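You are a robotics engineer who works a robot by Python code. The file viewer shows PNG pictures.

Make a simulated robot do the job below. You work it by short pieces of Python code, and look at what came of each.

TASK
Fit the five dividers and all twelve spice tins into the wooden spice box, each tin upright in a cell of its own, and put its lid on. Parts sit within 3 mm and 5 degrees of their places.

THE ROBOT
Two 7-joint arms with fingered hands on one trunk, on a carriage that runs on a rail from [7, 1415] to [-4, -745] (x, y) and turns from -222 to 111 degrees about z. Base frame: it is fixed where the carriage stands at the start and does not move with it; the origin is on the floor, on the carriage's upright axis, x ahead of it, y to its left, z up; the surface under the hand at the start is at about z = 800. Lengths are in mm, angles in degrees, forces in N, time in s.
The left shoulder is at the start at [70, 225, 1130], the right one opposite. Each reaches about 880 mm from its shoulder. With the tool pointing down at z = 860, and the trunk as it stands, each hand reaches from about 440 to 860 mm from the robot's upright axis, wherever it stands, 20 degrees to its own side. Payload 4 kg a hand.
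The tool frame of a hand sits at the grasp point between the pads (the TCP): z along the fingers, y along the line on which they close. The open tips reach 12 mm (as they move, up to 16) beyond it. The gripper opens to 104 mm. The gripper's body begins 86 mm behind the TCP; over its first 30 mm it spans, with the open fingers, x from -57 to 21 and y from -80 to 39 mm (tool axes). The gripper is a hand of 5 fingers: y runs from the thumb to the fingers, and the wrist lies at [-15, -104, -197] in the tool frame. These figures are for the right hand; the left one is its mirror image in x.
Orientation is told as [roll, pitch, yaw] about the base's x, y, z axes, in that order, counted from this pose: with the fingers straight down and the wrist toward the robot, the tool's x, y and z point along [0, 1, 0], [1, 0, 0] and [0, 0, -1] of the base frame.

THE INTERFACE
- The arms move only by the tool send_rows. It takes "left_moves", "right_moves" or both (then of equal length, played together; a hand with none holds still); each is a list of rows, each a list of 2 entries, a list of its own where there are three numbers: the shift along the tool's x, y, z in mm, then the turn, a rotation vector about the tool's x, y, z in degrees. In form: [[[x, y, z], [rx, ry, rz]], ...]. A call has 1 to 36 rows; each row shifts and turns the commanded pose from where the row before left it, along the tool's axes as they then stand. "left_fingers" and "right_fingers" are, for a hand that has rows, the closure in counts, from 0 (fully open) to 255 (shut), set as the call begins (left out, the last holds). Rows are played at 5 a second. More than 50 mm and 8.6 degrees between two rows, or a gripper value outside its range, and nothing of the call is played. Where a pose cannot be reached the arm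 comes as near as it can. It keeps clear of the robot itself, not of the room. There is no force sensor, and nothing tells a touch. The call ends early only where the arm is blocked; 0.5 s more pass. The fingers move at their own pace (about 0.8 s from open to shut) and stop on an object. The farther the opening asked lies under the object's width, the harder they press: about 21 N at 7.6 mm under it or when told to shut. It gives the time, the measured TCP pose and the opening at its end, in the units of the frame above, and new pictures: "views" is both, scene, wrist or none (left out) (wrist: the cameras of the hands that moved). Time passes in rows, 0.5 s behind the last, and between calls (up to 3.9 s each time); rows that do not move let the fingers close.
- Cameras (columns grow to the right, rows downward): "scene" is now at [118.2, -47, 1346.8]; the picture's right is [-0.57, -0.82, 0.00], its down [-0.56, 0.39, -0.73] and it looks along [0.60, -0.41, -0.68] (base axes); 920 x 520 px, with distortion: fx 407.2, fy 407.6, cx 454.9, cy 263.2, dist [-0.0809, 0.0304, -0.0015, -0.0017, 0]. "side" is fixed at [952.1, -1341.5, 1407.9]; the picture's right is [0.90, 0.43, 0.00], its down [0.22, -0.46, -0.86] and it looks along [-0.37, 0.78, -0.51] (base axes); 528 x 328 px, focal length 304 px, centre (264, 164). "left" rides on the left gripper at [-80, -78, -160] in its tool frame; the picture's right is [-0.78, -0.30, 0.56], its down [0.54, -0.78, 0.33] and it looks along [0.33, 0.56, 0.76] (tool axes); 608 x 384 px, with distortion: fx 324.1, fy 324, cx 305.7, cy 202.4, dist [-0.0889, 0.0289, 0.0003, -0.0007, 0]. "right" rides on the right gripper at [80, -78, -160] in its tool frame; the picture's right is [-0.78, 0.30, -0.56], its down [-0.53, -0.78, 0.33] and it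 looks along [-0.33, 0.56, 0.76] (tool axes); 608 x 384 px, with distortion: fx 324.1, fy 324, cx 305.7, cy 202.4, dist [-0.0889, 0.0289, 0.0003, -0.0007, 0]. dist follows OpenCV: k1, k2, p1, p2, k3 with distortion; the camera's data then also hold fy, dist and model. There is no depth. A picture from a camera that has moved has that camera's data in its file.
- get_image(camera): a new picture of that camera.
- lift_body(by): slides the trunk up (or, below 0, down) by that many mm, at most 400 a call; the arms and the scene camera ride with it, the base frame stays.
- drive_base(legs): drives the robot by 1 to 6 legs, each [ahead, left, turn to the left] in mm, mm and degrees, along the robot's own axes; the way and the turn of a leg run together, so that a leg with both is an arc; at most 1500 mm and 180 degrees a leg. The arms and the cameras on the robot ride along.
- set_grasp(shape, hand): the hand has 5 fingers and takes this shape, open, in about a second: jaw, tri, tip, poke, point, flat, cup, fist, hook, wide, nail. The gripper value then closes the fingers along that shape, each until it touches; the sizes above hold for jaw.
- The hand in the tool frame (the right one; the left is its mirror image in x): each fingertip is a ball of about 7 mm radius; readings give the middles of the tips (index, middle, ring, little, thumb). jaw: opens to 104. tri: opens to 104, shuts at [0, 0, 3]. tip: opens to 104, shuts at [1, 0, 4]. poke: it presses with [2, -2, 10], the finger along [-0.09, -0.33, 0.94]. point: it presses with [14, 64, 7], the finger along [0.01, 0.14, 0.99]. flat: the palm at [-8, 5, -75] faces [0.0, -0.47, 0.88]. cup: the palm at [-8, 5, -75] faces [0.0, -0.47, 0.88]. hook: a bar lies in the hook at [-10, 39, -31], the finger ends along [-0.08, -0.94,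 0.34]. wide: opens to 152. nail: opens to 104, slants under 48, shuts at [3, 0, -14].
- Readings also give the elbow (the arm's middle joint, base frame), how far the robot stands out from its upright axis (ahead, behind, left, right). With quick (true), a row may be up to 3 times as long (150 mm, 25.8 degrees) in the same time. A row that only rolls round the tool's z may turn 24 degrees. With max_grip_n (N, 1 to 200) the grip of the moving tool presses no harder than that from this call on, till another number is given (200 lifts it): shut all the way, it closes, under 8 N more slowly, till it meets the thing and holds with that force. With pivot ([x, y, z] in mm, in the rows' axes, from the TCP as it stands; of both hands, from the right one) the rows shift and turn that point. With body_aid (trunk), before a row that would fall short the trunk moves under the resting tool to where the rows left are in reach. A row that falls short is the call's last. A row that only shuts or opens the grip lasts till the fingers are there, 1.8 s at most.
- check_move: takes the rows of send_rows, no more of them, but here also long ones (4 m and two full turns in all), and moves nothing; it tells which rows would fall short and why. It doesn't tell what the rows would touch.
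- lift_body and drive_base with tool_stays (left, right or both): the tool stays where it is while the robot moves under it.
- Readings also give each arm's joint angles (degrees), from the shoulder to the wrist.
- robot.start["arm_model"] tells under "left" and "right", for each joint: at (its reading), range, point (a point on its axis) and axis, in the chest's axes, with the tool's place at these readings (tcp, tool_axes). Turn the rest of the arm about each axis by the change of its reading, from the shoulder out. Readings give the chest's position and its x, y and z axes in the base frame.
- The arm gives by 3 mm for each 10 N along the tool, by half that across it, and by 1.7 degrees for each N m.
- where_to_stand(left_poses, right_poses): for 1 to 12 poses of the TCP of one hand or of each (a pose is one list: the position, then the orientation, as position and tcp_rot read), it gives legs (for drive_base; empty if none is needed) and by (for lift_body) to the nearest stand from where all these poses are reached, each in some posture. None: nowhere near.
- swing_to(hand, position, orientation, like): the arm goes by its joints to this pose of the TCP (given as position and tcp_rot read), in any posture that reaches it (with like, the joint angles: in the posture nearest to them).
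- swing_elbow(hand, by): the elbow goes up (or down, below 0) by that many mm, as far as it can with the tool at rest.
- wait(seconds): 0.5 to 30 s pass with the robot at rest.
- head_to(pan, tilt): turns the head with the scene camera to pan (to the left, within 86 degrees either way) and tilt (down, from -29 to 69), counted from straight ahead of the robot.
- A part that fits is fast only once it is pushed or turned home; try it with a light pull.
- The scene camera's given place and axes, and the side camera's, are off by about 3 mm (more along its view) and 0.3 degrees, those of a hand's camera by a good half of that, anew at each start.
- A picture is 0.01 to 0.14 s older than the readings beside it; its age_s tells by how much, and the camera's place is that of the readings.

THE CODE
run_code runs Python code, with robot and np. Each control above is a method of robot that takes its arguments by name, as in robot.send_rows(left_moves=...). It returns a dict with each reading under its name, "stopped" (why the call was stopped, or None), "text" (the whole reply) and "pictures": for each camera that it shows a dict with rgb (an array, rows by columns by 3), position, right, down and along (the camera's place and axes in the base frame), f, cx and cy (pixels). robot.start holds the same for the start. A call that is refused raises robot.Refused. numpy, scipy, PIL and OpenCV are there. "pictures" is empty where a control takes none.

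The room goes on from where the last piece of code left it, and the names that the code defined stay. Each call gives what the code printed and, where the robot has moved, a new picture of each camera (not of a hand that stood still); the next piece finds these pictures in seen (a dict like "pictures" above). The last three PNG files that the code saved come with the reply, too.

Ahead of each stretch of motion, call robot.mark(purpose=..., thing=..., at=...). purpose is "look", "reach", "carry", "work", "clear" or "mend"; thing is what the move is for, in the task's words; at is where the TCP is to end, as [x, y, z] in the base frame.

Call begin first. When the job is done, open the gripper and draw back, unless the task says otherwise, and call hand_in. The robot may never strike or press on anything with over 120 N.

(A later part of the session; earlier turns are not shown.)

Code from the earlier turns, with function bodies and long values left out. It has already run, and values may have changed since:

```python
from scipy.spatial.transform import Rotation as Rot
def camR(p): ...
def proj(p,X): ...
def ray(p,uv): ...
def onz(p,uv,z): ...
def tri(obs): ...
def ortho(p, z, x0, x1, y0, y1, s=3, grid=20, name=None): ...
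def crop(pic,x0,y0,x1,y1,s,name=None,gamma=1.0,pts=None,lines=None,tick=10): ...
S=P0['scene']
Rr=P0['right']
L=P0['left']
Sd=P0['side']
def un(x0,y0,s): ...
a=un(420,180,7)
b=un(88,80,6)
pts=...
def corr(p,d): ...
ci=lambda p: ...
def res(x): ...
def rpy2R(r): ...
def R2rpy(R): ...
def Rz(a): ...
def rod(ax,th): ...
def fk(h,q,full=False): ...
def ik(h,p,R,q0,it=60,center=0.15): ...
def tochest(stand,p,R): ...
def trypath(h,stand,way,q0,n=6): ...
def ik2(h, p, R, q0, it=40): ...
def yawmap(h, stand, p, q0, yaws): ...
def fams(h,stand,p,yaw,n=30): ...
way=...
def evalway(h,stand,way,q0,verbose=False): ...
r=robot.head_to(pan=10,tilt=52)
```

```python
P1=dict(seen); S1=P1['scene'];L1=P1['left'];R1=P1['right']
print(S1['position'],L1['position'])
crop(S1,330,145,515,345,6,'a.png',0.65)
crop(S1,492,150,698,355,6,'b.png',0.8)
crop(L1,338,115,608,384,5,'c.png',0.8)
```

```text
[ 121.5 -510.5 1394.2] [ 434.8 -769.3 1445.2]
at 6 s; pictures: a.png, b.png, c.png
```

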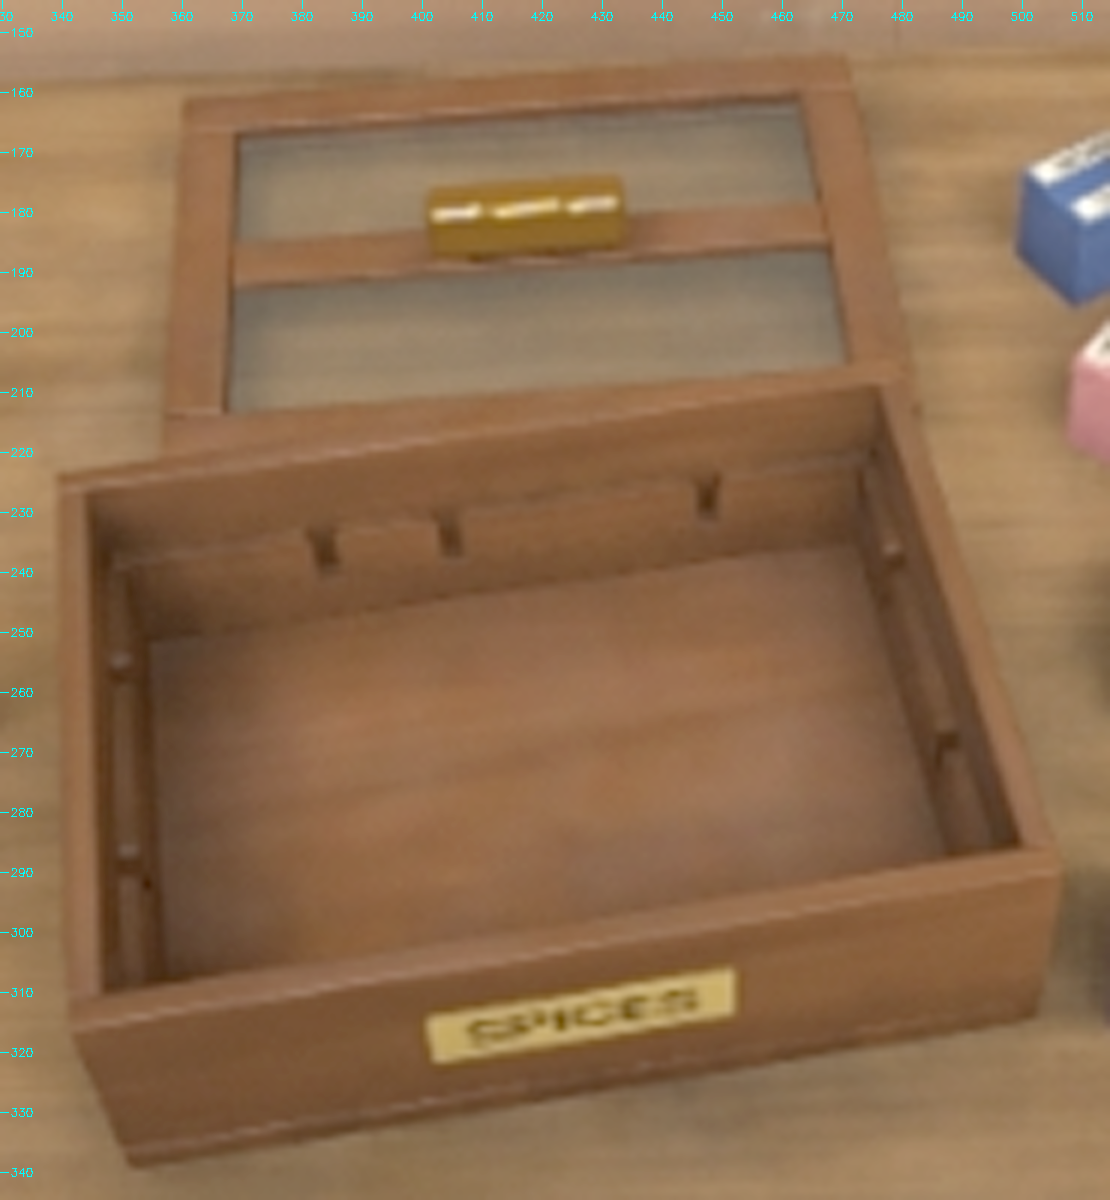

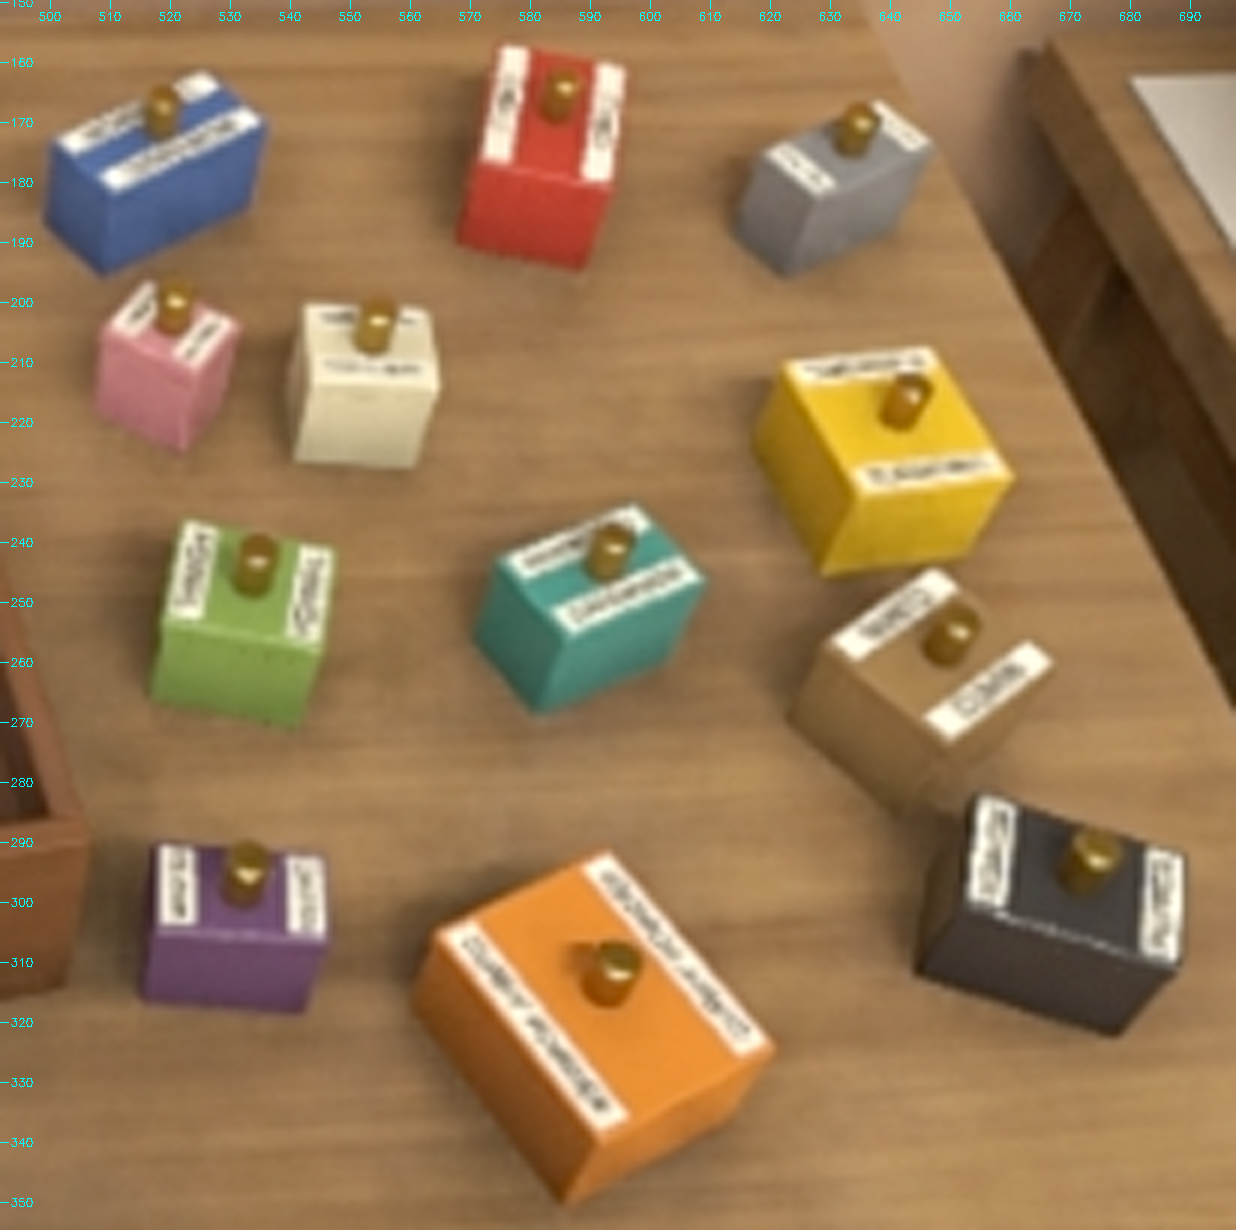

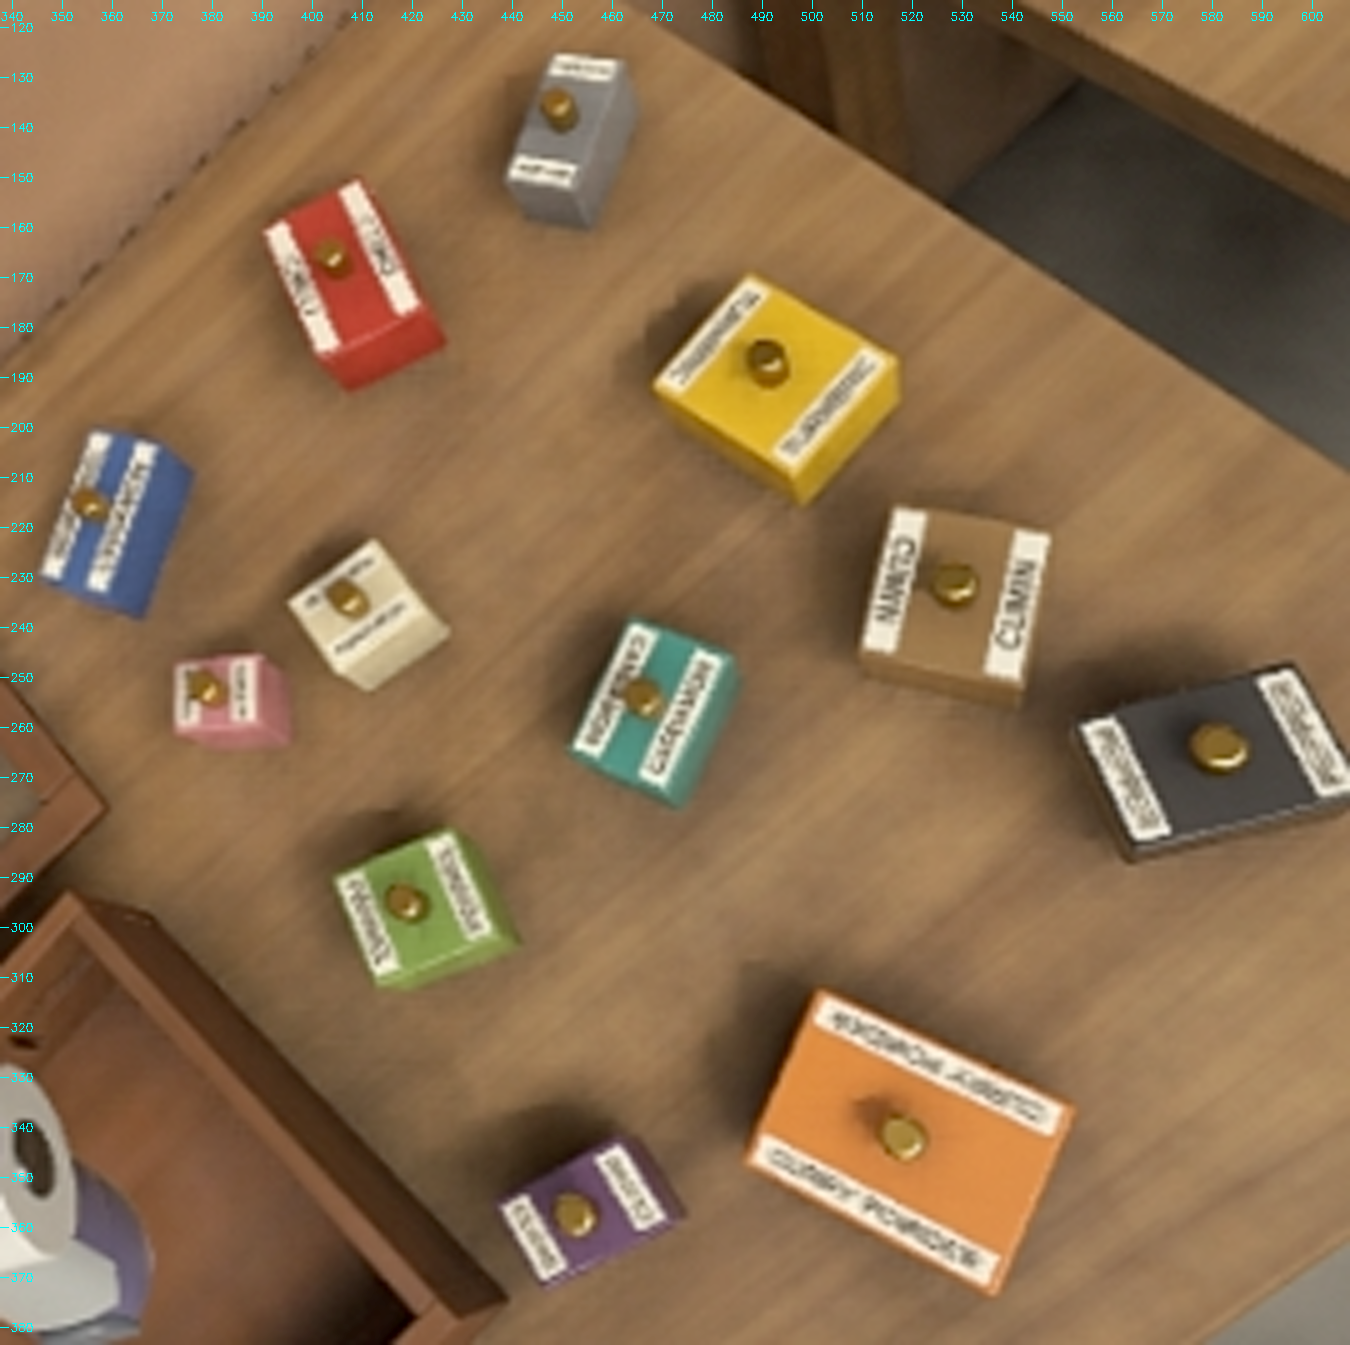

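```python
s1=un(492,150,6); l1=un(338,115,5)
# corners in order; first edge (0->1) runs along the label
TC={
'blue':  dict(S=[(50,142),(207,69),(269,121),(110,197)],L=[(40,578),(93,428),(163,443),(105,595)],kS=(163,96),kL=(85,500)),
'red':   dict(S=[(476,165),(500,44),(629,64),(610,185)],L=[(316,358),(262,230),(360,177),(424,309)],kS=(563,83),kL=(331,255)),
'grey':  dict(S=[(820,198),(758,153),(880,98),(936,146)],L=[(573,190),(505,184),(552,52),(624,57)],kS=(861,115),kL=(556,103)),
'pink':  dict(S=[(105,328),(150,280),(243,322),(195,372)],L=[(173,727),(174,657),(262,654),(260,724)],kS=(178,297),kL=(203,686)),
'cream': dict(S=[(303,303),(430,305),(441,389),(308,386)],L=[(287,603),(374,538),(424,606),(335,671)],kS=(379,312),kL=(345,595)),
'yellow':dict(S=[(783,357),(932,346),(1016,476),(862,494)],L=[(652,384),(751,272),(899,358),(799,473)],kS=(911,386),kL=(767,355)),
'green': dict(S=[(165,617),(186,519),(338,546),(321,650)],L=[(381,984),(333,878),(453,828),(500,934)],kS=(259,550),kL=(404,901)),
'teal':  dict(S=[(495,560),(638,502),(708,579),(566,640)],L=[(568,749),(631,618),(731,655),(665,788)],kS=(613,537),kL=(641,694)),
'brown': dict(S=[(826,640),(939,566),(1056,661),(945,745)],L=[(859,650),(894,503),(1053,532),(1018,684)],kS=(958,622),kL=(955,581)),
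'purple':dict(S=[(152,928),(156,843),(326,855),(329,942)],L=[(548,1287),(498,1205),(622,1139),(670,1221)],kS=(249,859),kL=(573,1215)),
'orange':dict(S=[(606,1137),(434,934),(606,849),(777,1047)],L=[(994,1296),(745,1160),(819,988),(1077,1109)],kS=(619,959),kL=(903,1139)),
'black': dict(S=[(963,906),(977,793),(1189,849),(1179,969)],L=[(1134,846),(1073,723),(1291,665),(1362,787)],kS=(1099,848),kL=(1221,748)),
}
def rect(cx,cy,a,w,d,z):
    # w along the label; angle a of the label direction from the base's y axis
    u=np.array([-np.sin(np.radians(a)),np.cos(np.radians(a)),0]); v=np.array([u[1],-u[0],0]); c=np.array([cx,cy,z])
    return np.array([c-u*w/2-v*d/2,c+u*w/2-v*d/2,c+u*w/2+v*d/2,c-u*w/2+v*d/2])
TIN={}
for k,t in TC.items():
    X=np.array([tri([(S1,s1(*p)),(L1,l1(*q))])[0] for p,q in zip(t['S'],t['L'])])
    K,e=tri([(S1,s1(*t['kS'])),(L1,l1(*t['kL']))])
    XL=onz(L1,[l1(*q) for q in t['L']],840)
    u=(XL[1]-XL[0]+XL[2]-XL[3])/2; v=(XL[3]-XL[0]+XL[2]-XL[1])/2
    a_=(np.degrees(np.arctan2(-u[0],u[1]))+90)%180-90
    TIN[k]=np.array([*XL.mean(0)[:2],a_,np.linalg.norm(u),np.linalg.norm(v)])
    print(k,X.mean(0),'knob',K,TIN[k],e)
```

```text
blue [ 798.13 -687.14  833.55] knob [ 798.45 -686.88  848.71] [ 795.25 -687.2    29.78   70.47   34.26] [array([-0.2, -0.2]), array([ 0.3, -0. ])]
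red [ 802.52 -832.62  832.44] knob [ 801.23 -832.5   846.71] [ 798.87 -831.13   69.46   69.68   46.99] [array([-0.3, -0.2]), array([ 0.4, -0. ])]
grey [ 777.93 -936.11  832.52] knob [ 777.7  -935.56  847.57] [ 774.4  -933.37  -59.72   28.02   60.67] [array([-0.2, -0.1]), array([ 0.3, -0. ])]
pink [ 700.2  -675.7   833.16] knob [ 699.08 -675.09  847.13] [ 698.04 -675.87   49.2    28.35   36.93] [array([-0.6, -0.5]), array([ 0.8, -0. ])]
cream [ 687.52 -739.43  832.78] knob [ 687.03 -739.69  847.82] [ 685.47 -738.88   -6.67   42.1    34.25] [array([-0.3, -0.2]), array([ 0.4, -0. ])]
yellow [ 643.86 -906.15  833.81] knob [ 645.12 -906.26  846.58] [ 641.91 -904.53    6.02   52.95   59.97] [array([-0.1, -0.1]), array([ 0.2, -0. ])]
green [ 586.13 -681.28  835.43] knob [ 586.45 -681.15  849.72] [ 585.45 -681.41   73.51   40.39   46.89] [array([-0.3, -0.2]), array([0.3, 0. ])]
teal [ 586.91 -790.59  832.66] knob [ 587.03 -790.26  847.4 ] [ 585.62 -789.84   21.6    51.38   34.56] [array([-0.3, -0.1]), array([ 0.3, -0. ])]
brown [ 548.22 -885.81  833.02] knob [ 547.99 -885.55  847.21] [ 547.27 -884.12   31.56   51.66   45.92] [array([-0.1, -0.1]), array([ 0.2, -0. ])]
purple [ 476.92 -658.38  834.99] knob [ 477.18 -658.22  850.65] [ 476.86 -658.95   80.98   27.49   45.87] [array([-0.3, -0.2]), array([0.4, 0. ])]
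orange [ 439.75 -750.93  835.05] knob [ 439.01 -750.37  850.96] [ 439.87 -750.78  -66.52   71.62   58.98] [array([-0.1, -0.1]), array([0.2, 0. ])]
black [ 466.05 -895.84  833.19] knob [ 465.32 -895.51  849.11] [ 466.07 -894.12   65.18   38.2    58.55] [array([-0.1, -0. ]), array([ 0.1, -0. ])]
at 6 s; pictures: none, as the robot has not moved
```

```python
robot.mark(purpose='reach',thing='first long divider',at=[688,-161,838])
r=robot.set_grasp(shape='tri',hand='left'); last=r
print(r['text'])
```

```text
t: 7.2
left_position: [528.0, -710.9, 1284.7]
left_tcp_rot: [0.0, 0.0, -13.4]
left_opening: 102.0
left_shape: tri
left_fingertips: [[-9.5, 57.3, 2.9], [9.2, 58.6, 3.9], [26.5, -7.2, -53.1], [37.0, -9.3, -56.0], [-0.6, -58.5, 1.6]]
left_joint angles: [119.0, 0.4, -77.6, 67.2, -102.3, 98.1, -114.9]
left_elbow: [401.2, -378.1, 1357.9]
right_position: [252.7, -1083.0, 1185.2]
right_tcp_rot: [0.0, 0.0, -13.5]
right_opening: 103.6
right_shape: jaw
right_fingertips: [[6.8, 58.1, 2.6], [-11.6, 58.8, 4.3], [-28.2, 59.5, 0.0], [-42.9, 57.3, -19.3], [0.6, -58.7, 1.9]]
right_joint angles: [7.5, 76.1, 44.6, 109.0, 82.8, -107.3, 9.4]
right_elbow: [-39.7, -1061.3, 1123.5]
trunk travel left (down, up): [-685.0, 255.0]
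robot x, y, heading: [-3.2, -494.3, -13.5]
stands out: [643.0, 610.0, 2101.0, 620.0]
chest position: [-2.1, -494.6, 1189.6]
chest axes: [[0.9723, -0.2336, 0.0], [0.2336, 0.9723, 0.0], [0.0, 0.0, 1.0]]
head pan, tilt: [10.0, 52.0]
at 7 s; pictures: scene, side
```

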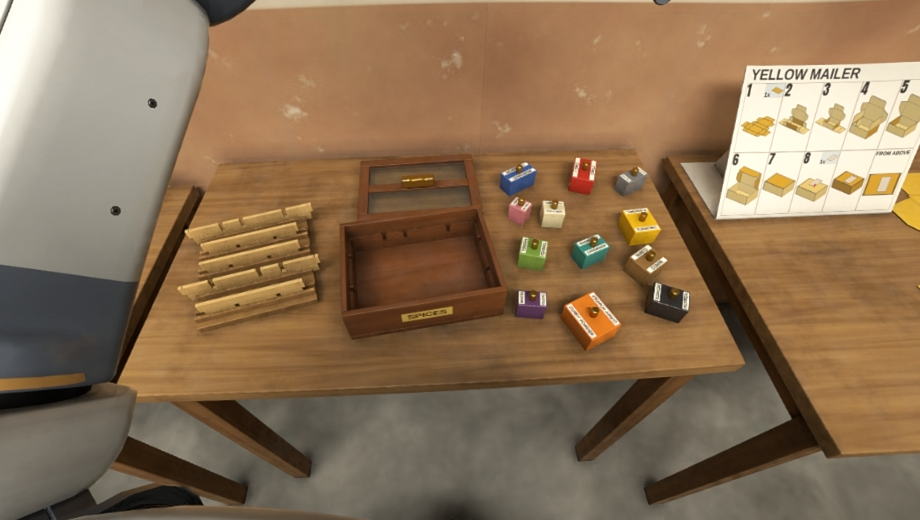

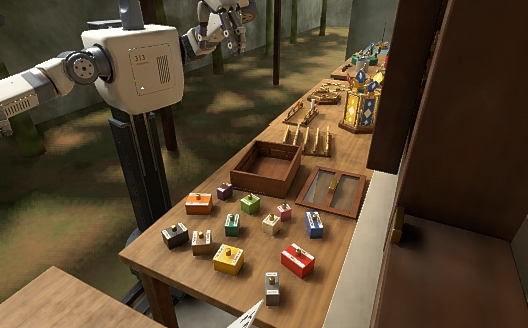

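```python
CMD={h:[np.array(last[h+'_position'],float),rpy2R(last[h+'_tcp_rot'])] for h in('left','right')}
CMD['left'][0]=np.array([528.2,-710.6,1284.5])
LOG=[];PICS={}
def toR(o): 
    if np.ndim(o)==0: return rpy2R([0,0,o])
    o=np.array(o,float)
    return o if o.shape==(3,3) else rpy2R(o)
def poses2rows(p,R,poses):
    rows=[]
    for pn,Rn in poses:
        rows.append([(R.T@(pn-p)).tolist(),np.degrees(Rot.from_matrix(R.T@Rn).as_rotvec()).tolist()]); p,R=pn,Rn
    return rows
def plan(h,way,v=42,w=8.0,blend=25,start=None,ease=True):
    """way: list of (pos, [roll,pitch,yaw] or yaw (unwrapped), optional speed mm/row). smooth path with rounded corners"""
    p,R=start or CMD[h]; e=R2rpy(R)
    W=[(np.array(x[0],float),np.array([0,0,x[1]],float) if np.ndim(x[1])==0 else np.array(x[1],float),x[2] if len(x)>2 else v) for x in way]
    e[2]+=360*np.round((YAW[h]-e[2])/360)
    nodes=[np.r_[p,e]]+[np.r_[a,b] for a,b,_ in W]
    dur=[max(np.linalg.norm((nodes[i+1]-nodes[i])[:3])/W[i][2],np.linalg.norm((nodes[i+1]-nodes[i])[3:])/w,1e-3) for i in range(len(W))]
    T=np.r_[0,np.cumsum(dur)]; N=np.array(nodes)
    f=lambda t:np.stack([np.interp(t,T,N[:,j]) for j in range(6)],-1)
    win=1.4 if ease else 0.01   # moving average rounds corners and eases both ends
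    tot=T[-1]+win; n=max(1,int(np.ceil(tot-1e-6)))
    ts=np.arange(1,n+1)*tot/n
    Q=np.array([f(t-np.linspace(0,win,15)).mean(0) for t in ts])
    return [(q[:3],rpy2R(q[3:])) for q in Q],Q[-1,5]
YAW={'left':-13.5,'right':-13.5}
def show(r,hs):
    for h in hs:
        m=np.array(r[h+'_position']); Rm=rpy2R(r[h+'_tcp_rot'])
        print(h,'pos',m,'rot',r[h+'_tcp_rot'],'err',m-CMD[h][0],np.degrees(Rot.from_matrix(Rm@CMD[h][1].T).as_rotvec()),'open',r[h+'_opening'],'\n   q',r[h+'_joint angles'],'tips',[r[h+'_fingertips'][i] for i in(0,1,4)])
    print('t',r['t'],'chest',r['chest position'],'stopped',r['stopped'])
def send(pl,fing={},views='none',tag=None,**kw):
    global last
    n=max(len(x[0]) for x in pl.values()); args={}
    for h,(poses,yw) in pl.items():
        poses=poses+[poses[-1]]*(n-len(poses))
        args[h+'_moves']=poses2rows(*CMD[h],poses)
        if fing.get(h) is not None: args[h+'_fingers']=int(fing[h])
    assert n<=36,n
    r=robot.send_rows(views=views,**args,**kw); last=r
    for h,(poses,yw) in pl.items(): CMD[h]=[poses[-1][0].copy(),poses[-1][1].copy()]; YAW[h]=yw
    LOG.append((tag,{h:(CMD[h][0].copy(),CMD[h][1].copy()) for h in CMD},{k:v for k,v in r.items() if k!='pictures'}))
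    show(r,pl.keys())
    if tag:
        for c_,p_ in r['pictures'].items():
            p_['cam']=c_; p_['read']={k:v for k,v in r.items() if k not in('pictures','text')}; p_['cmd']={h:(CMD[h][0].copy(),CMD[h][1].copy()) for h in CMD}; PICS[tag+':'+c_]=p_
    if r['stopped']: print(r['text']); raise RuntimeError('stopped')
    return r
def mv(h,way,f=None,views='none',tag=None,v=42,w=8.0,**kw):
    return send({h:plan(h,way,v,w)},{h:f},views,tag,**kw)
def grip(h,f,n=1,views='none',tag=None,**kw):
    return send({h:([(CMD[h][0],CMD[h][1])]*n,YAW[h])},{h:f},views,tag,**kw)
def check(h,way):
    poses=[];prev=YAW[h];pp=CMD[h][0]
    for x in way:
        n=max(1,int(np.ceil(abs(x[1]-prev)/100)))
        for s in np.arange(1,n+1)/n: poses.append((pp*(1-s)+np.array(x[0],float)*s,toR(prev*(1-s)+x[1]*s)))
        prev=x[1];pp=np.array(x[0],float)
    return robot.check_move(**{h+'_moves':poses2rows(*CMD[h],poses)})
print(check('left',[([560,-400,1020],0)]+way[1:2]+way[:14])['text'])
```

```text
every row is in reach
left fingertips at the last pose, as now bent (base frame): [[546.0, -364.0, 927.0], [528.0, -366.0, 926.0], [521.0, -433.0, 983.0], [510.0, -437.0, 986.0], [554.0, -481.0, 928.0]]
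at 7 s; pictures: scene, side
```

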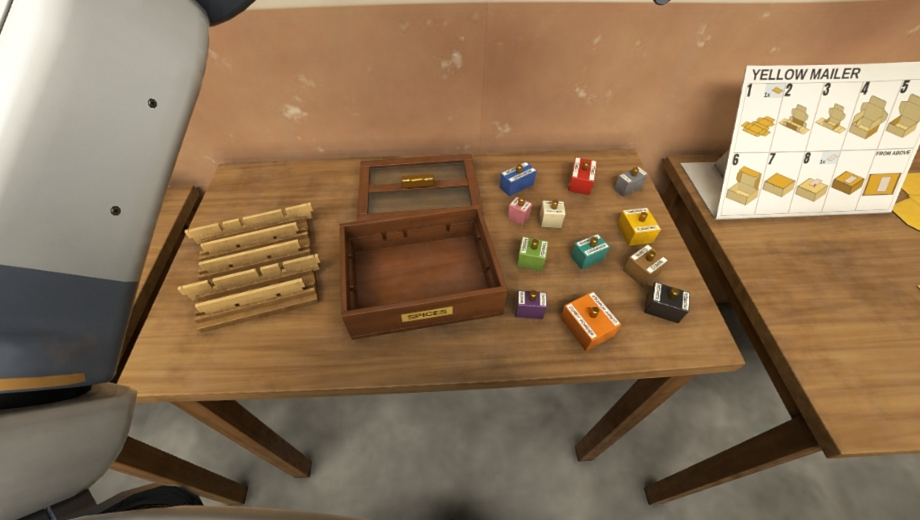

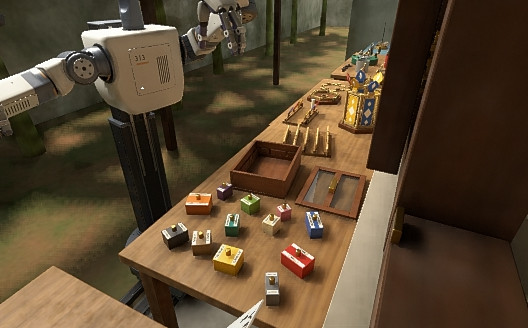

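```python
def handcam(h,p,R):
    ref=L1 if h=='left' else R1
    M=HM[h]; q={k:ref[k] for k in('f','fy','cx','cy','dist')}
    q['position']=p+R@M[0]; q['right'],q['down'],q['along']=M[1]@R.T
    return q
HM={}
for h,pp,st in(('left',L,robot.start),('right',Rr,robot.start)):
    R=rpy2R(st[h+'_tcp_rot']); HM[h]=(R.T@(pp['position']-st[h+'_position']),camR(pp)@R); print(HM[h])
BC=np.array([[440,-363,874],[630,-339,874],[663,-591,874],[477,-614,874]])
for p in([560,-400,1020],[540,-400,1000],[520,-390,980],[530,-370,990]):
    for yw in(0,14):
        print(p,yw,proj(handcam('left',np.array(p),toR(yw)),BC).round(0).tolist())
```

```text
(array([ -80.09,  -77.66, -159.28]), array([[-0.78, -0.3 ,  0.55],
       [ 0.53, -0.78,  0.33],
       [ 0.33,  0.56,  0.76]]))
(array([  79.76,  -78.14, -159.4 ]), array([[-0.78,  0.3 , -0.56],
       [-0.54, -0.78,  0.33],
       [-0.33,  0.55,  0.76]]))
[560, -400, 1020] 0 [[418.0, 447.0], [320.0, 258.0], [517.0, 100.0], [759.0, 259.0]]
[560, -400, 1020] 14 [[382.0, 439.0], [330.0, 240.0], [575.0, 121.0], [819.0, 368.0]]
[540, -400, 1000] 0 [[400.0, 425.0], [305.0, 239.0], [502.0, 75.0], [738.0, 223.0]]
[540, -400, 1000] 14 [[369.0, 417.0], [318.0, 219.0], [566.0, 90.0], [805.0, 324.0]]
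[520, -390, 980] 0 [[391.0, 397.0], [296.0, 214.0], [496.0, 42.0], [740.0, 175.0]]
[520, -390, 980] 14 [[366.0, 393.0], [314.0, 194.0], [570.0, 52.0], [837.0, 276.0]]
[530, -370, 990] 0 [[425.0, 401.0], [319.0, 215.0], [524.0, 41.0], [808.0, 175.0]]
[530, -370, 990] 14 [[397.0, 404.0], [336.0, 199.0], [604.0, 56.0], [963.0, 299.0]]
at 7 s; pictures: none, as the robot has not moved
```

```python
for p in([520,-480,1040],[520,-500,1060],[530,-470,1080],[500,-480,1020],[540,-480,1100]):
    for yw in(-10,0):
        print(p,yw,proj(handcam('left',np.array(p),toR(yw)),BC).round(0).tolist())
```

```text
[520, -480, 1040] -10 [[354.0, 435.0], [265.0, 287.0], [402.0, 136.0], [553.0, 239.0]]
[520, -480, 1040] 0 [[334.0, 418.0], [270.0, 264.0], [429.0, 132.0], [567.0, 267.0]]
[520, -500, 1060] -10 [[347.0, 440.0], [265.0, 298.0], [394.0, 155.0], [533.0, 259.0]]
[520, -500, 1060] 0 [[328.0, 420.0], [269.0, 273.0], [418.0, 150.0], [542.0, 282.0]]
[530, -470, 1080] -10 [[383.0, 432.0], [292.0, 293.0], [423.0, 150.0], [569.0, 251.0]]
[530, -470, 1080] 0 [[363.0, 418.0], [296.0, 272.0], [449.0, 149.0], [582.0, 280.0]]
[500, -480, 1020] -10 [[334.0, 418.0], [250.0, 273.0], [386.0, 118.0], [534.0, 216.0]]
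[500, -480, 1020] 0 [[317.0, 400.0], [257.0, 247.0], [415.0, 111.0], [551.0, 241.0]]
[540, -480, 1100] -10 [[388.0, 442.0], [298.0, 305.0], [426.0, 167.0], [567.0, 270.0]]
[540, -480, 1100] 0 [[366.0, 428.0], [300.0, 284.0], [449.0, 167.0], [576.0, 297.0]]
at 7 s; pictures: none, as the robot has not moved
```

```python
robot.mark(purpose='reach',thing='first long divider',at=[688,-161,838])
r=mv('left',[([525,-400,1100],0)],f=175,views='both',tag='a0',v=45)
```

```text
left pos [ 524.  -397.9 1100.5] rot [-0.2, -0.2, 0.1] err [-1.   2.1  0.5] [-0.2 -0.2  0.1] open 32.9 
   q [108.0, 57.1, -88.6, 126.7, -109.2, 92.3, -98.8] tips [[-8.7, 22.8, 4.1], [9.3, 23.5, 3.6], [-0.9, -23.3, 2.6]]
t 9.7 chest [-2.3, -496.1, 1187.3] stopped None
at 10 s; pictures: scene, left, side
```

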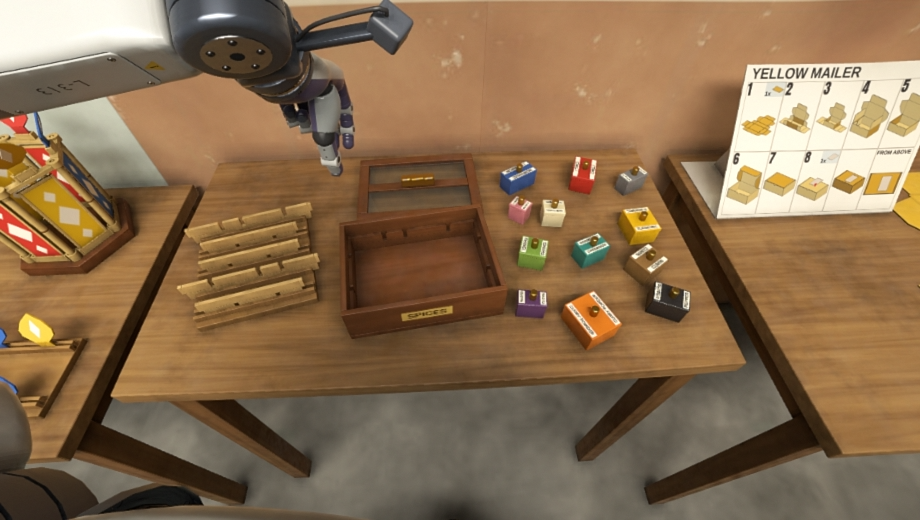

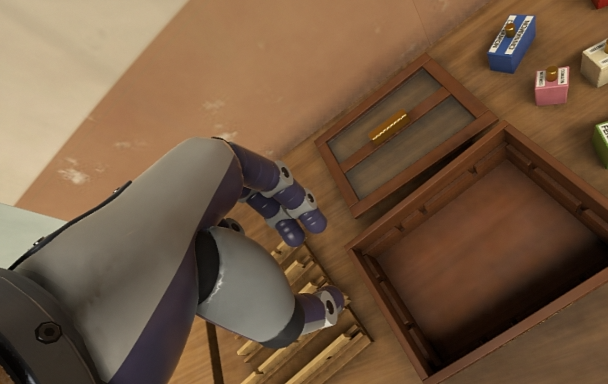

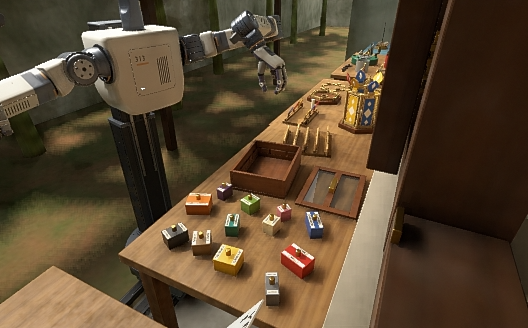

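```python
def snap(tag,cams_=('left',)):
    for c_ in cams_:
        r=robot.get_image(camera=c_); p_=r['pictures'][c_]; p_['cam']=c_
        p_['read']={k:v for k,v in r.items() if k not in('pictures','text')}; p_['cmd']={h:(CMD[h][0].copy(),CMD[h][1].copy()) for h in CMD}; PICS[tag+':'+c_]=p_
    return r
print(PICS['a0:left']['position'],seen['left']['position'])
r=snap('a0',('left','scene')); print(r['text']); print(PICS['a0:left']['position'])
A0=PICS['a0:left']
crop(A0,340,110,608,384,5,'a.png',0.6)
```

```text
[ 445.5 -478.  1258.2] [ 445.5 -478.  1258.2]
taken
[ 445.5 -478.  1258.2]
at 10 s; pictures: a.png
```

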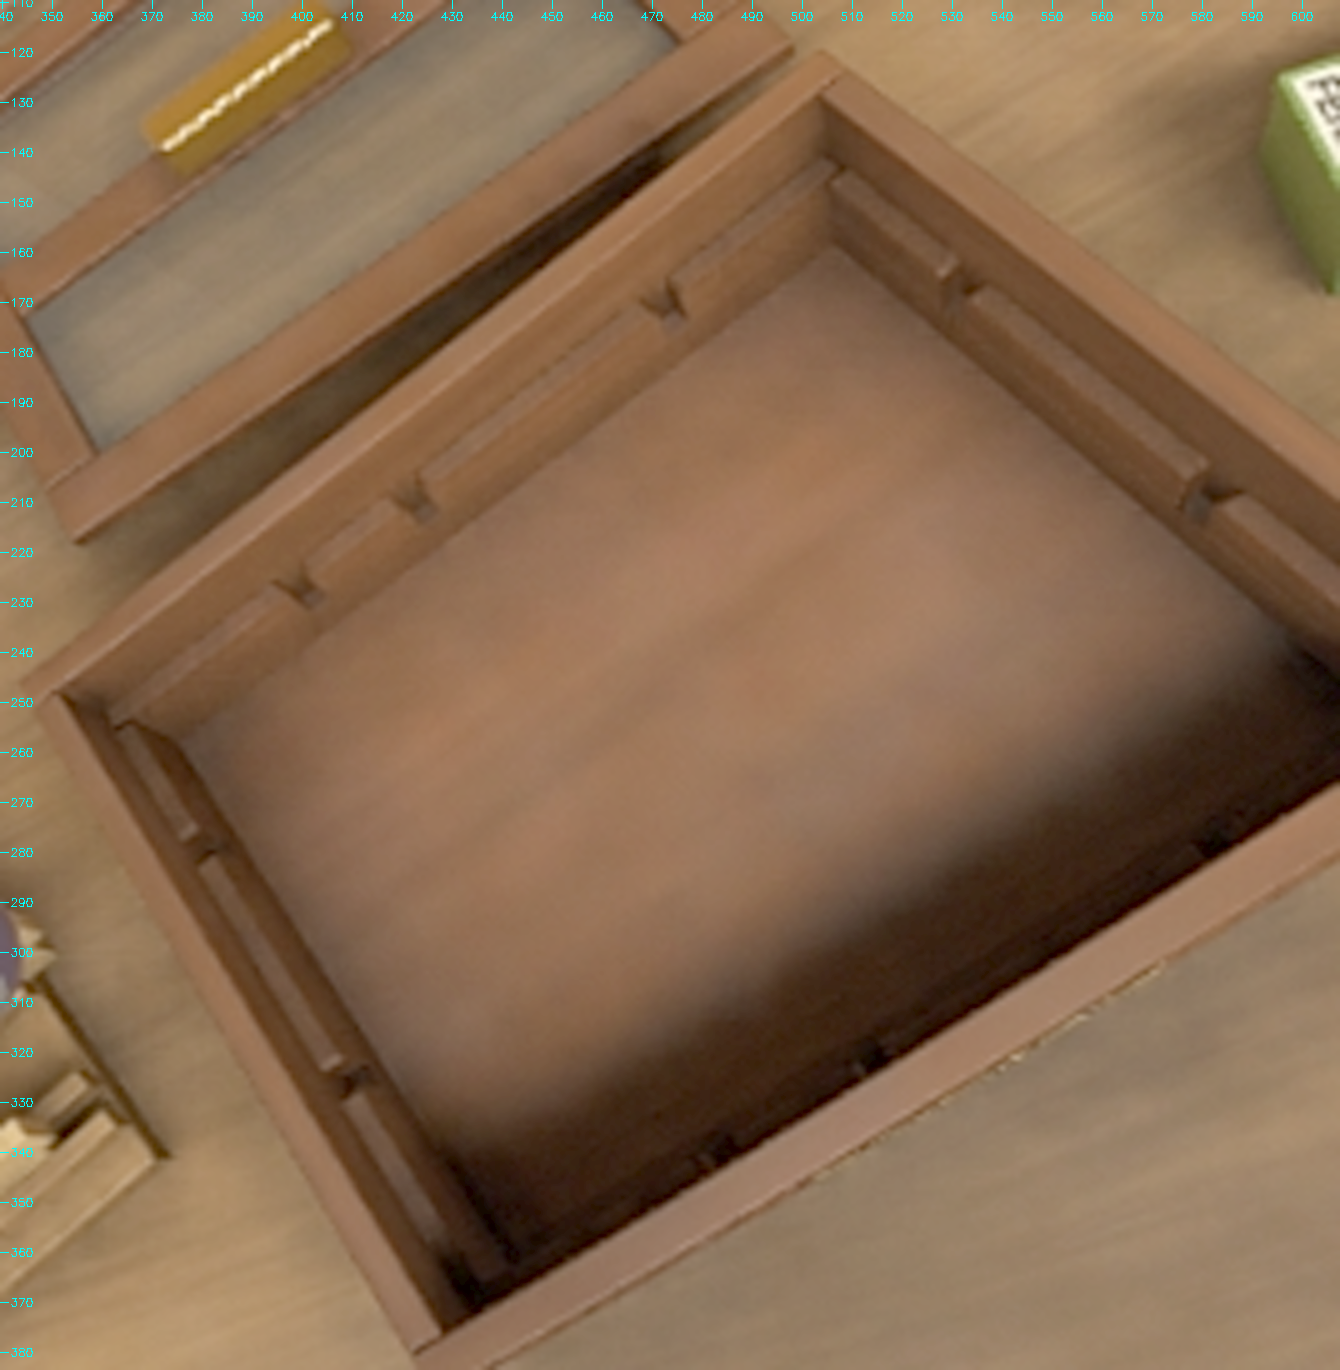

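```python
from scipy.ndimage import map_coordinates
from scipy.sparse import lil_matrix
for nm,pp,cn in(('s0:scene',S,'scene'),('s0:right',Rr,'right'),('s0:left',L,'left'),('s0:side',Sd,'side'),('s1:scene',S1,'scene'),('s1:left',L1,'left'),('s1:right',R1,'right')):
    pp['cam']=cn; PICS[nm]=pp
PAR={};PRI={}
def par(n,v,s=None): 
    PAR[n]=np.atleast_1d(np.array(v,float)).copy()
    if s is not None: PRI[n]=(PAR[n].copy(),np.broadcast_to(np.array(s,float),PAR[n].shape).copy())
par('m_scene',np.zeros(6),[3,3,4,.3,.3,.3]);par('m_side',np.zeros(6),[3,3,4,.3,.3,.3])
for h in('left','right'): par('m_'+h,np.zeros(6),[1.7,1.7,2.3,.17,.17,.17])
def cam(n,P=None):
    P=P or PAR; p=PICS[n]
    if 'n_'+n not in PAR: par('n_'+n,np.zeros(6),[.6,.6,.6,.07,.07,.07] if p['cam']!='side' else 1e-3)
    d=P['m_'+p['cam']]+P.get('n_'+n,PAR['n_'+n])
    return corr(p,d)
par('box',[552,-477,7.9],[20,20,5]); par('zt',[800],10)
par('bd',[87.5,118.5,8,74,46,6,6],[5,5,2,5,5,2,2]) # inner half u, inner half v, wall, top h, ledge h, ledge t, floor h
par('su',[40,-28],5); par('sv',[54,16,-65],5)
def B(P,u,v,h):
    x,y,a=P['box']; c_,s_=np.cos(np.radians(a)),np.sin(np.radians(a))
    return np.array([x+u*c_-v*s_,y+u*s_+v*c_,P['zt'][0]+h])
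def toB(X,P=None):
    P=P or PAR; X=np.array(X,float); x,y,a=P['box']
    return (X-[x,y,P['zt'][0]])@Rz(a)
def boxsegs(P):
    U,V,t,H,Hl,tl,Hf=P['bd']; o={}
    for nm,(u,v,h) in dict(to=(U+t,V+t,H),ti=(U,V,H),bo=(U+t,V+t,0),lo=(U,V,Hl),li=(U-tl,V-tl,Hl),fl=(U-tl,V-tl,Hf)).items():
        o[nm+'F']=(B(P,u,v,h),B(P,u,-v,h));o[nm+'N']=(B(P,-u,v,h),B(P,-u,-v,h));o[nm+'L']=(B(P,u,v,h),B(P,-u,v,h));o[nm+'R']=(B(P,u,-v,h),B(P,-u,-v,h))
    return o
def slotlines(P,hw=4):
    U,V,t,H,Hl,tl,Hf=P['bd']; o=[]
    for u in P['su']:
        for sg in(1,-1):
            for d in(-hw,hw): o+= [(B(P,u+d,sg*V,Hl),B(P,u+d,sg*(V-tl),Hl),(255,0,255)),(B(P,u+d,sg*(V-tl),Hl),B(P,u+d,sg*(V-tl),Hl-18),(255,0,255))]
    for v in P['sv']:
        for sg in(1,-1):
            for d in(-hw,hw): o+= [(B(P,sg*U,v+d,Hl),B(P,sg*(U-tl),v+d,Hl),(255,0,255)),(B(P,sg*(U-tl),v+d,Hl),B(P,sg*(U-tl),v+d,Hl-18),(255,0,255))]
    return o
OBS={}
def addpt(key,pic,fn,uv,deps,sig=.4): OBS[key]=dict(pic=pic,fn=fn,uv=np.atleast_2d(uv),n=None,deps=deps,sig=sig)
def obsres(o,P,c=None):
    c=c or cam(o['pic'],P); d=proj(c,o['fn'](P))-o['uv']
    return (d.ravel() if o['n'] is None else (d*o['n']).sum(1))/o['sig']
def solve(keys=None,free=None,it=6,verbose=True):
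    obs=[OBS[k] for k in (keys or OBS)]
    for o in obs: cam(o['pic'])
    dep=lambda o:o['deps']+['m_'+PICS[o['pic']]['cam'],'n_'+o['pic']]
    names=[n for n in PAR if any(n in dep(o) for o in obs) and (free is None or n in free)]
    idx={};k=0
    for n in names: idx[n]=k;k+=len(PAR[n])
    for _ in range(it):
        H=np.eye(k)*1e-6;g=np.zeros(k);allr=[]
        CC={};CD={}
        for o in obs:
            pn=o['pic']
            if pn not in CC:
                CC[pn]=cam(pn); CD[pn]=[]
                for j in range(6):
                    P=dict(PAR);P['n_'+pn]=PAR['n_'+pn].copy();P['n_'+pn][j]+=1e-3; CD[pn].append(cam(pn,P))
            X=o['fn'](PAR); f=lambda c,X:(lambda d:(d.ravel() if o['n'] is None else (d*o['n']).sum(1))/o['sig'])(proj(c,X)-o['uv'])
            r0=f(CC[pn],X); cols=[];J=[]; Jc=None
            for n in dep(o):
                if n not in idx: continue
                if n in('m_'+PICS[pn]['cam'],'n_'+pn):
                    if Jc is None: Jc=[(f(c_,X)-r0)/1e-3 for c_ in CD[pn]]
                    J+=Jc; cols+=list(range(idx[n],idx[n]+6)); continue
                for j in range(len(PAR[n])):
                    P=dict(PAR);P[n]=PAR[n].copy();P[n][j]+=1e-3
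                    J.append((f(CC[pn],o['fn'](P))-r0)/1e-3);cols.append(idx[n]+j)
            allr.append(r0)
            if not cols: continue
            J=np.array(J).T; w=1/(1+(r0/o.get('c',2.0))**2)*o.get('w',1)
            H[np.ix_(cols,cols)]+=J.T@(J*w[:,None]); g[cols]+=J.T@(w*r0)
        for n in names:
            if n in PRI:
                sl=np.arange(idx[n],idx[n]+len(PAR[n])); H[sl,sl]+=1/PRI[n][1]**2; g[sl]+=(PAR[n]-PRI[n][0])/PRI[n][1]**2
        dx=-np.linalg.solve(H,g)
        for n in names: PAR[n]=PAR[n]+dx[idx[n]:idx[n]+len(PAR[n])]
    C=np.sqrt(np.diag(np.linalg.inv(H))); SIG.update({n:C[idx[n]:idx[n]+len(PAR[n])] for n in names})
    if verbose: print('median |r|',np.median(np.abs(np.concatenate(allr))),'n',len(np.concatenate(allr)))
SIG={}
def pr(*ns):
    for n in ns: print(n,PAR[n],'+-',SIG.get(n))
# free points from before
picname={id(S):'s0:scene',id(Rr):'s0:right',id(L):'s0:left',id(Sd):'s0:side'}
def freept(k,obs,sig=.4):
    par('p_'+k,tri([(cam(n),uv) for n,uv in obs])[0])
    for n,uv in obs: addpt(('p',k,n),n,lambda P,k=k:P['p_'+k],uv,['p_'+k],sig)
q1=un(330,145,6); q2=un(340,110,5)
extra={'l1':[('s1:scene',q1(425,1017))],'l2':[('s1:scene',q1(735,966))],'l3':[('s1:scene',q1(735,1014))],'l4':[('s1:scene',q1(433,1064))]}
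for k in pts:
    if k[0] in '12345l': freept(k,[(picname[id(p)],uv) for p,uv in pts[k]]+extra.get(k,[]))
# box corners as model points
def bp(key,pic,uv,su,sv,kind,sig=.5):
    def fn(P):
        U,V,t,H,Hl,tl,Hf=P['bd']; u,v,h=dict(to=(U+t,V+t,H),ti=(U,V,H),bo=(U+t,V+t,0),fl=(U-tl,V-tl,Hf),li=(U-tl,V-tl,Hl))[kind]
        return B(P,su*u,sv*v,h)
    addpt(('b',key,pic),pic,fn,uv,['box','bd','zt'],sig)
sg={'NL':(-1,1),'FL':(1,1),'FR':(1,-1),'NR':(-1,-1)}
for k in pts:
    if k[-2:] in sg:
        for p,uv in pts[k]: bp(k,picname[id(p)],uv,*sg[k[-2:]],{'':'to','b':'bo','i':'ti'}[k[:-2]],.8)
for k,xy in {'iFL':(85,490),'iFR':(878,384),'iNR':(1021,847),'iNL':(102,996)}.items(): bp(k,'s1:scene',q1(*xy),*sg[k[1:]],'ti')
for k,xy in {'bNL':(130,1167),'bNR':(1037,1017)}.items(): bp(k,'s1:scene',q1(*xy),*sg[k[1:]],'bo',.8)
for k,xy in {'fFL':(151,642),'fFR':(857,545)}.items(): bp(k,'s1:scene',q1(*xy),*sg[k[1:]],'fl')
for k,xy in {'iFL':(57,695),'iFR':(823,95),'iNL':(445,1334)}.items(): bp(k,'a0:left',q2(*xy),*sg[k[1:]],'ti')
for k,xy in {'fFL':(181,742),'fFR':(833,247)}.items(): bp(k,'a0:left',q2(*xy),*sg[k[1:]],'fl')
bp('liFR','a0:left',q2(832,181),1,-1,'li'); bp('liFL','a0:left',q2(138,722),1,1,'li')
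bp('fFR','s0:scene',a(678,243),1,-1,'fl');bp('liFR','s0:scene',a(684,152),1,-1,'li');bp('fFR','s0:right',b(1143,641),1,-1,'fl')
par('th',[35,15.5],3)
for k,t in TC.items():
    par('t_'+k,TIN[k])
    for pic,f,cs,kn in(('s1:scene',s1,t['S'],t['kS']),('s1:left',l1,t['L'],t['kL'])):
        uv=np.array([f(*q) for q in cs]); pr_=proj(cam(pic),rect(*TIN[k],835))
        order=[np.argmin(np.linalg.norm(uv-q,axis=1)) for q in pr_]
        addpt(('t',k,pic),pic,lambda P,k=k:rect(*P['t_'+k],P['zt'][0]+P['th'][0]),uv[order],['t_'+k,'th','zt'],.5)
        addpt(('k',k,pic),pic,lambda P,k=k:np.r_[P['t_'+k][:2],P['zt'][0]+P['th'].sum()],f(*kn),['t_'+k,'th','zt'],.5)
solve(); pr('box','bd','zt','th','m_left','m_right','m_scene','m_side','n_a0:left','n_s1:left','n_s1:scene','n_s0:scene')
crop(cam('a0:left'),340,110,608,384,5,'a.png',0.6,lines=list(boxsegs(PAR).values())+slotlines(PAR))
crop(cam('s1:scene'),330,195,515,345,7,'b.png',0.65,lines=list(boxsegs(PAR).values())+slotlines(PAR))
```

```text
median |r| 0.3454684952413345 n 464
box [ 551.03 -476.25    7.34] +- [1.34 1.32 0.12]
bd [ 86.24 117.77   8.76  72.11  44.68   6.27   9.36] +- [0.33 0.38 0.32 0.9  1.4  0.52 1.18]
zt [803.35] +- [1.93]
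th [35.32 14.24] +- [1.88 0.38]
m_left [ 0.11  0.17  3.29 -0.02  0.   -0.05] +- [1.31 1.31 1.46 0.13 0.12 0.1 ]
m_right [ 0.04 -0.2  -1.62  0.03  0.01  0.02] +- [1.33 1.32 1.52 0.13 0.13 0.11]
m_scene [ 2.15 -2.41  1.89  0.09 -0.09 -0.05] +- [1.57 1.58 1.58 0.11 0.11 0.1 ]
m_side [-0.54 -0.74 -0.41  0.14  0.01  0.01] +- [2.65 2.66 3.84 0.16 0.15 0.27]
n_a0:left [-0.23 -0.1  -0.1  -0.   -0.02 -0.03] +- [0.52 0.53 0.55 0.06 0.06 0.06]
n_s1:left [ 0.23 -0.03 -0.03  0.01  0.04 -0.01] +- [0.56 0.59 0.57 0.07 0.06 0.06]
n_s1:scene [ 0.02  0.17  0.13 -0.01 -0.01 -0.01] +- [0.56 0.55 0.57 0.06 0.06 0.06]
n_s0:scene [ 0.06 -0.27 -0.09  0.02  0.    0.01] +- [0.56 0.56 0.57 0.06 0.06 0.06]
at 10 s; pictures: a.png, b.png
```

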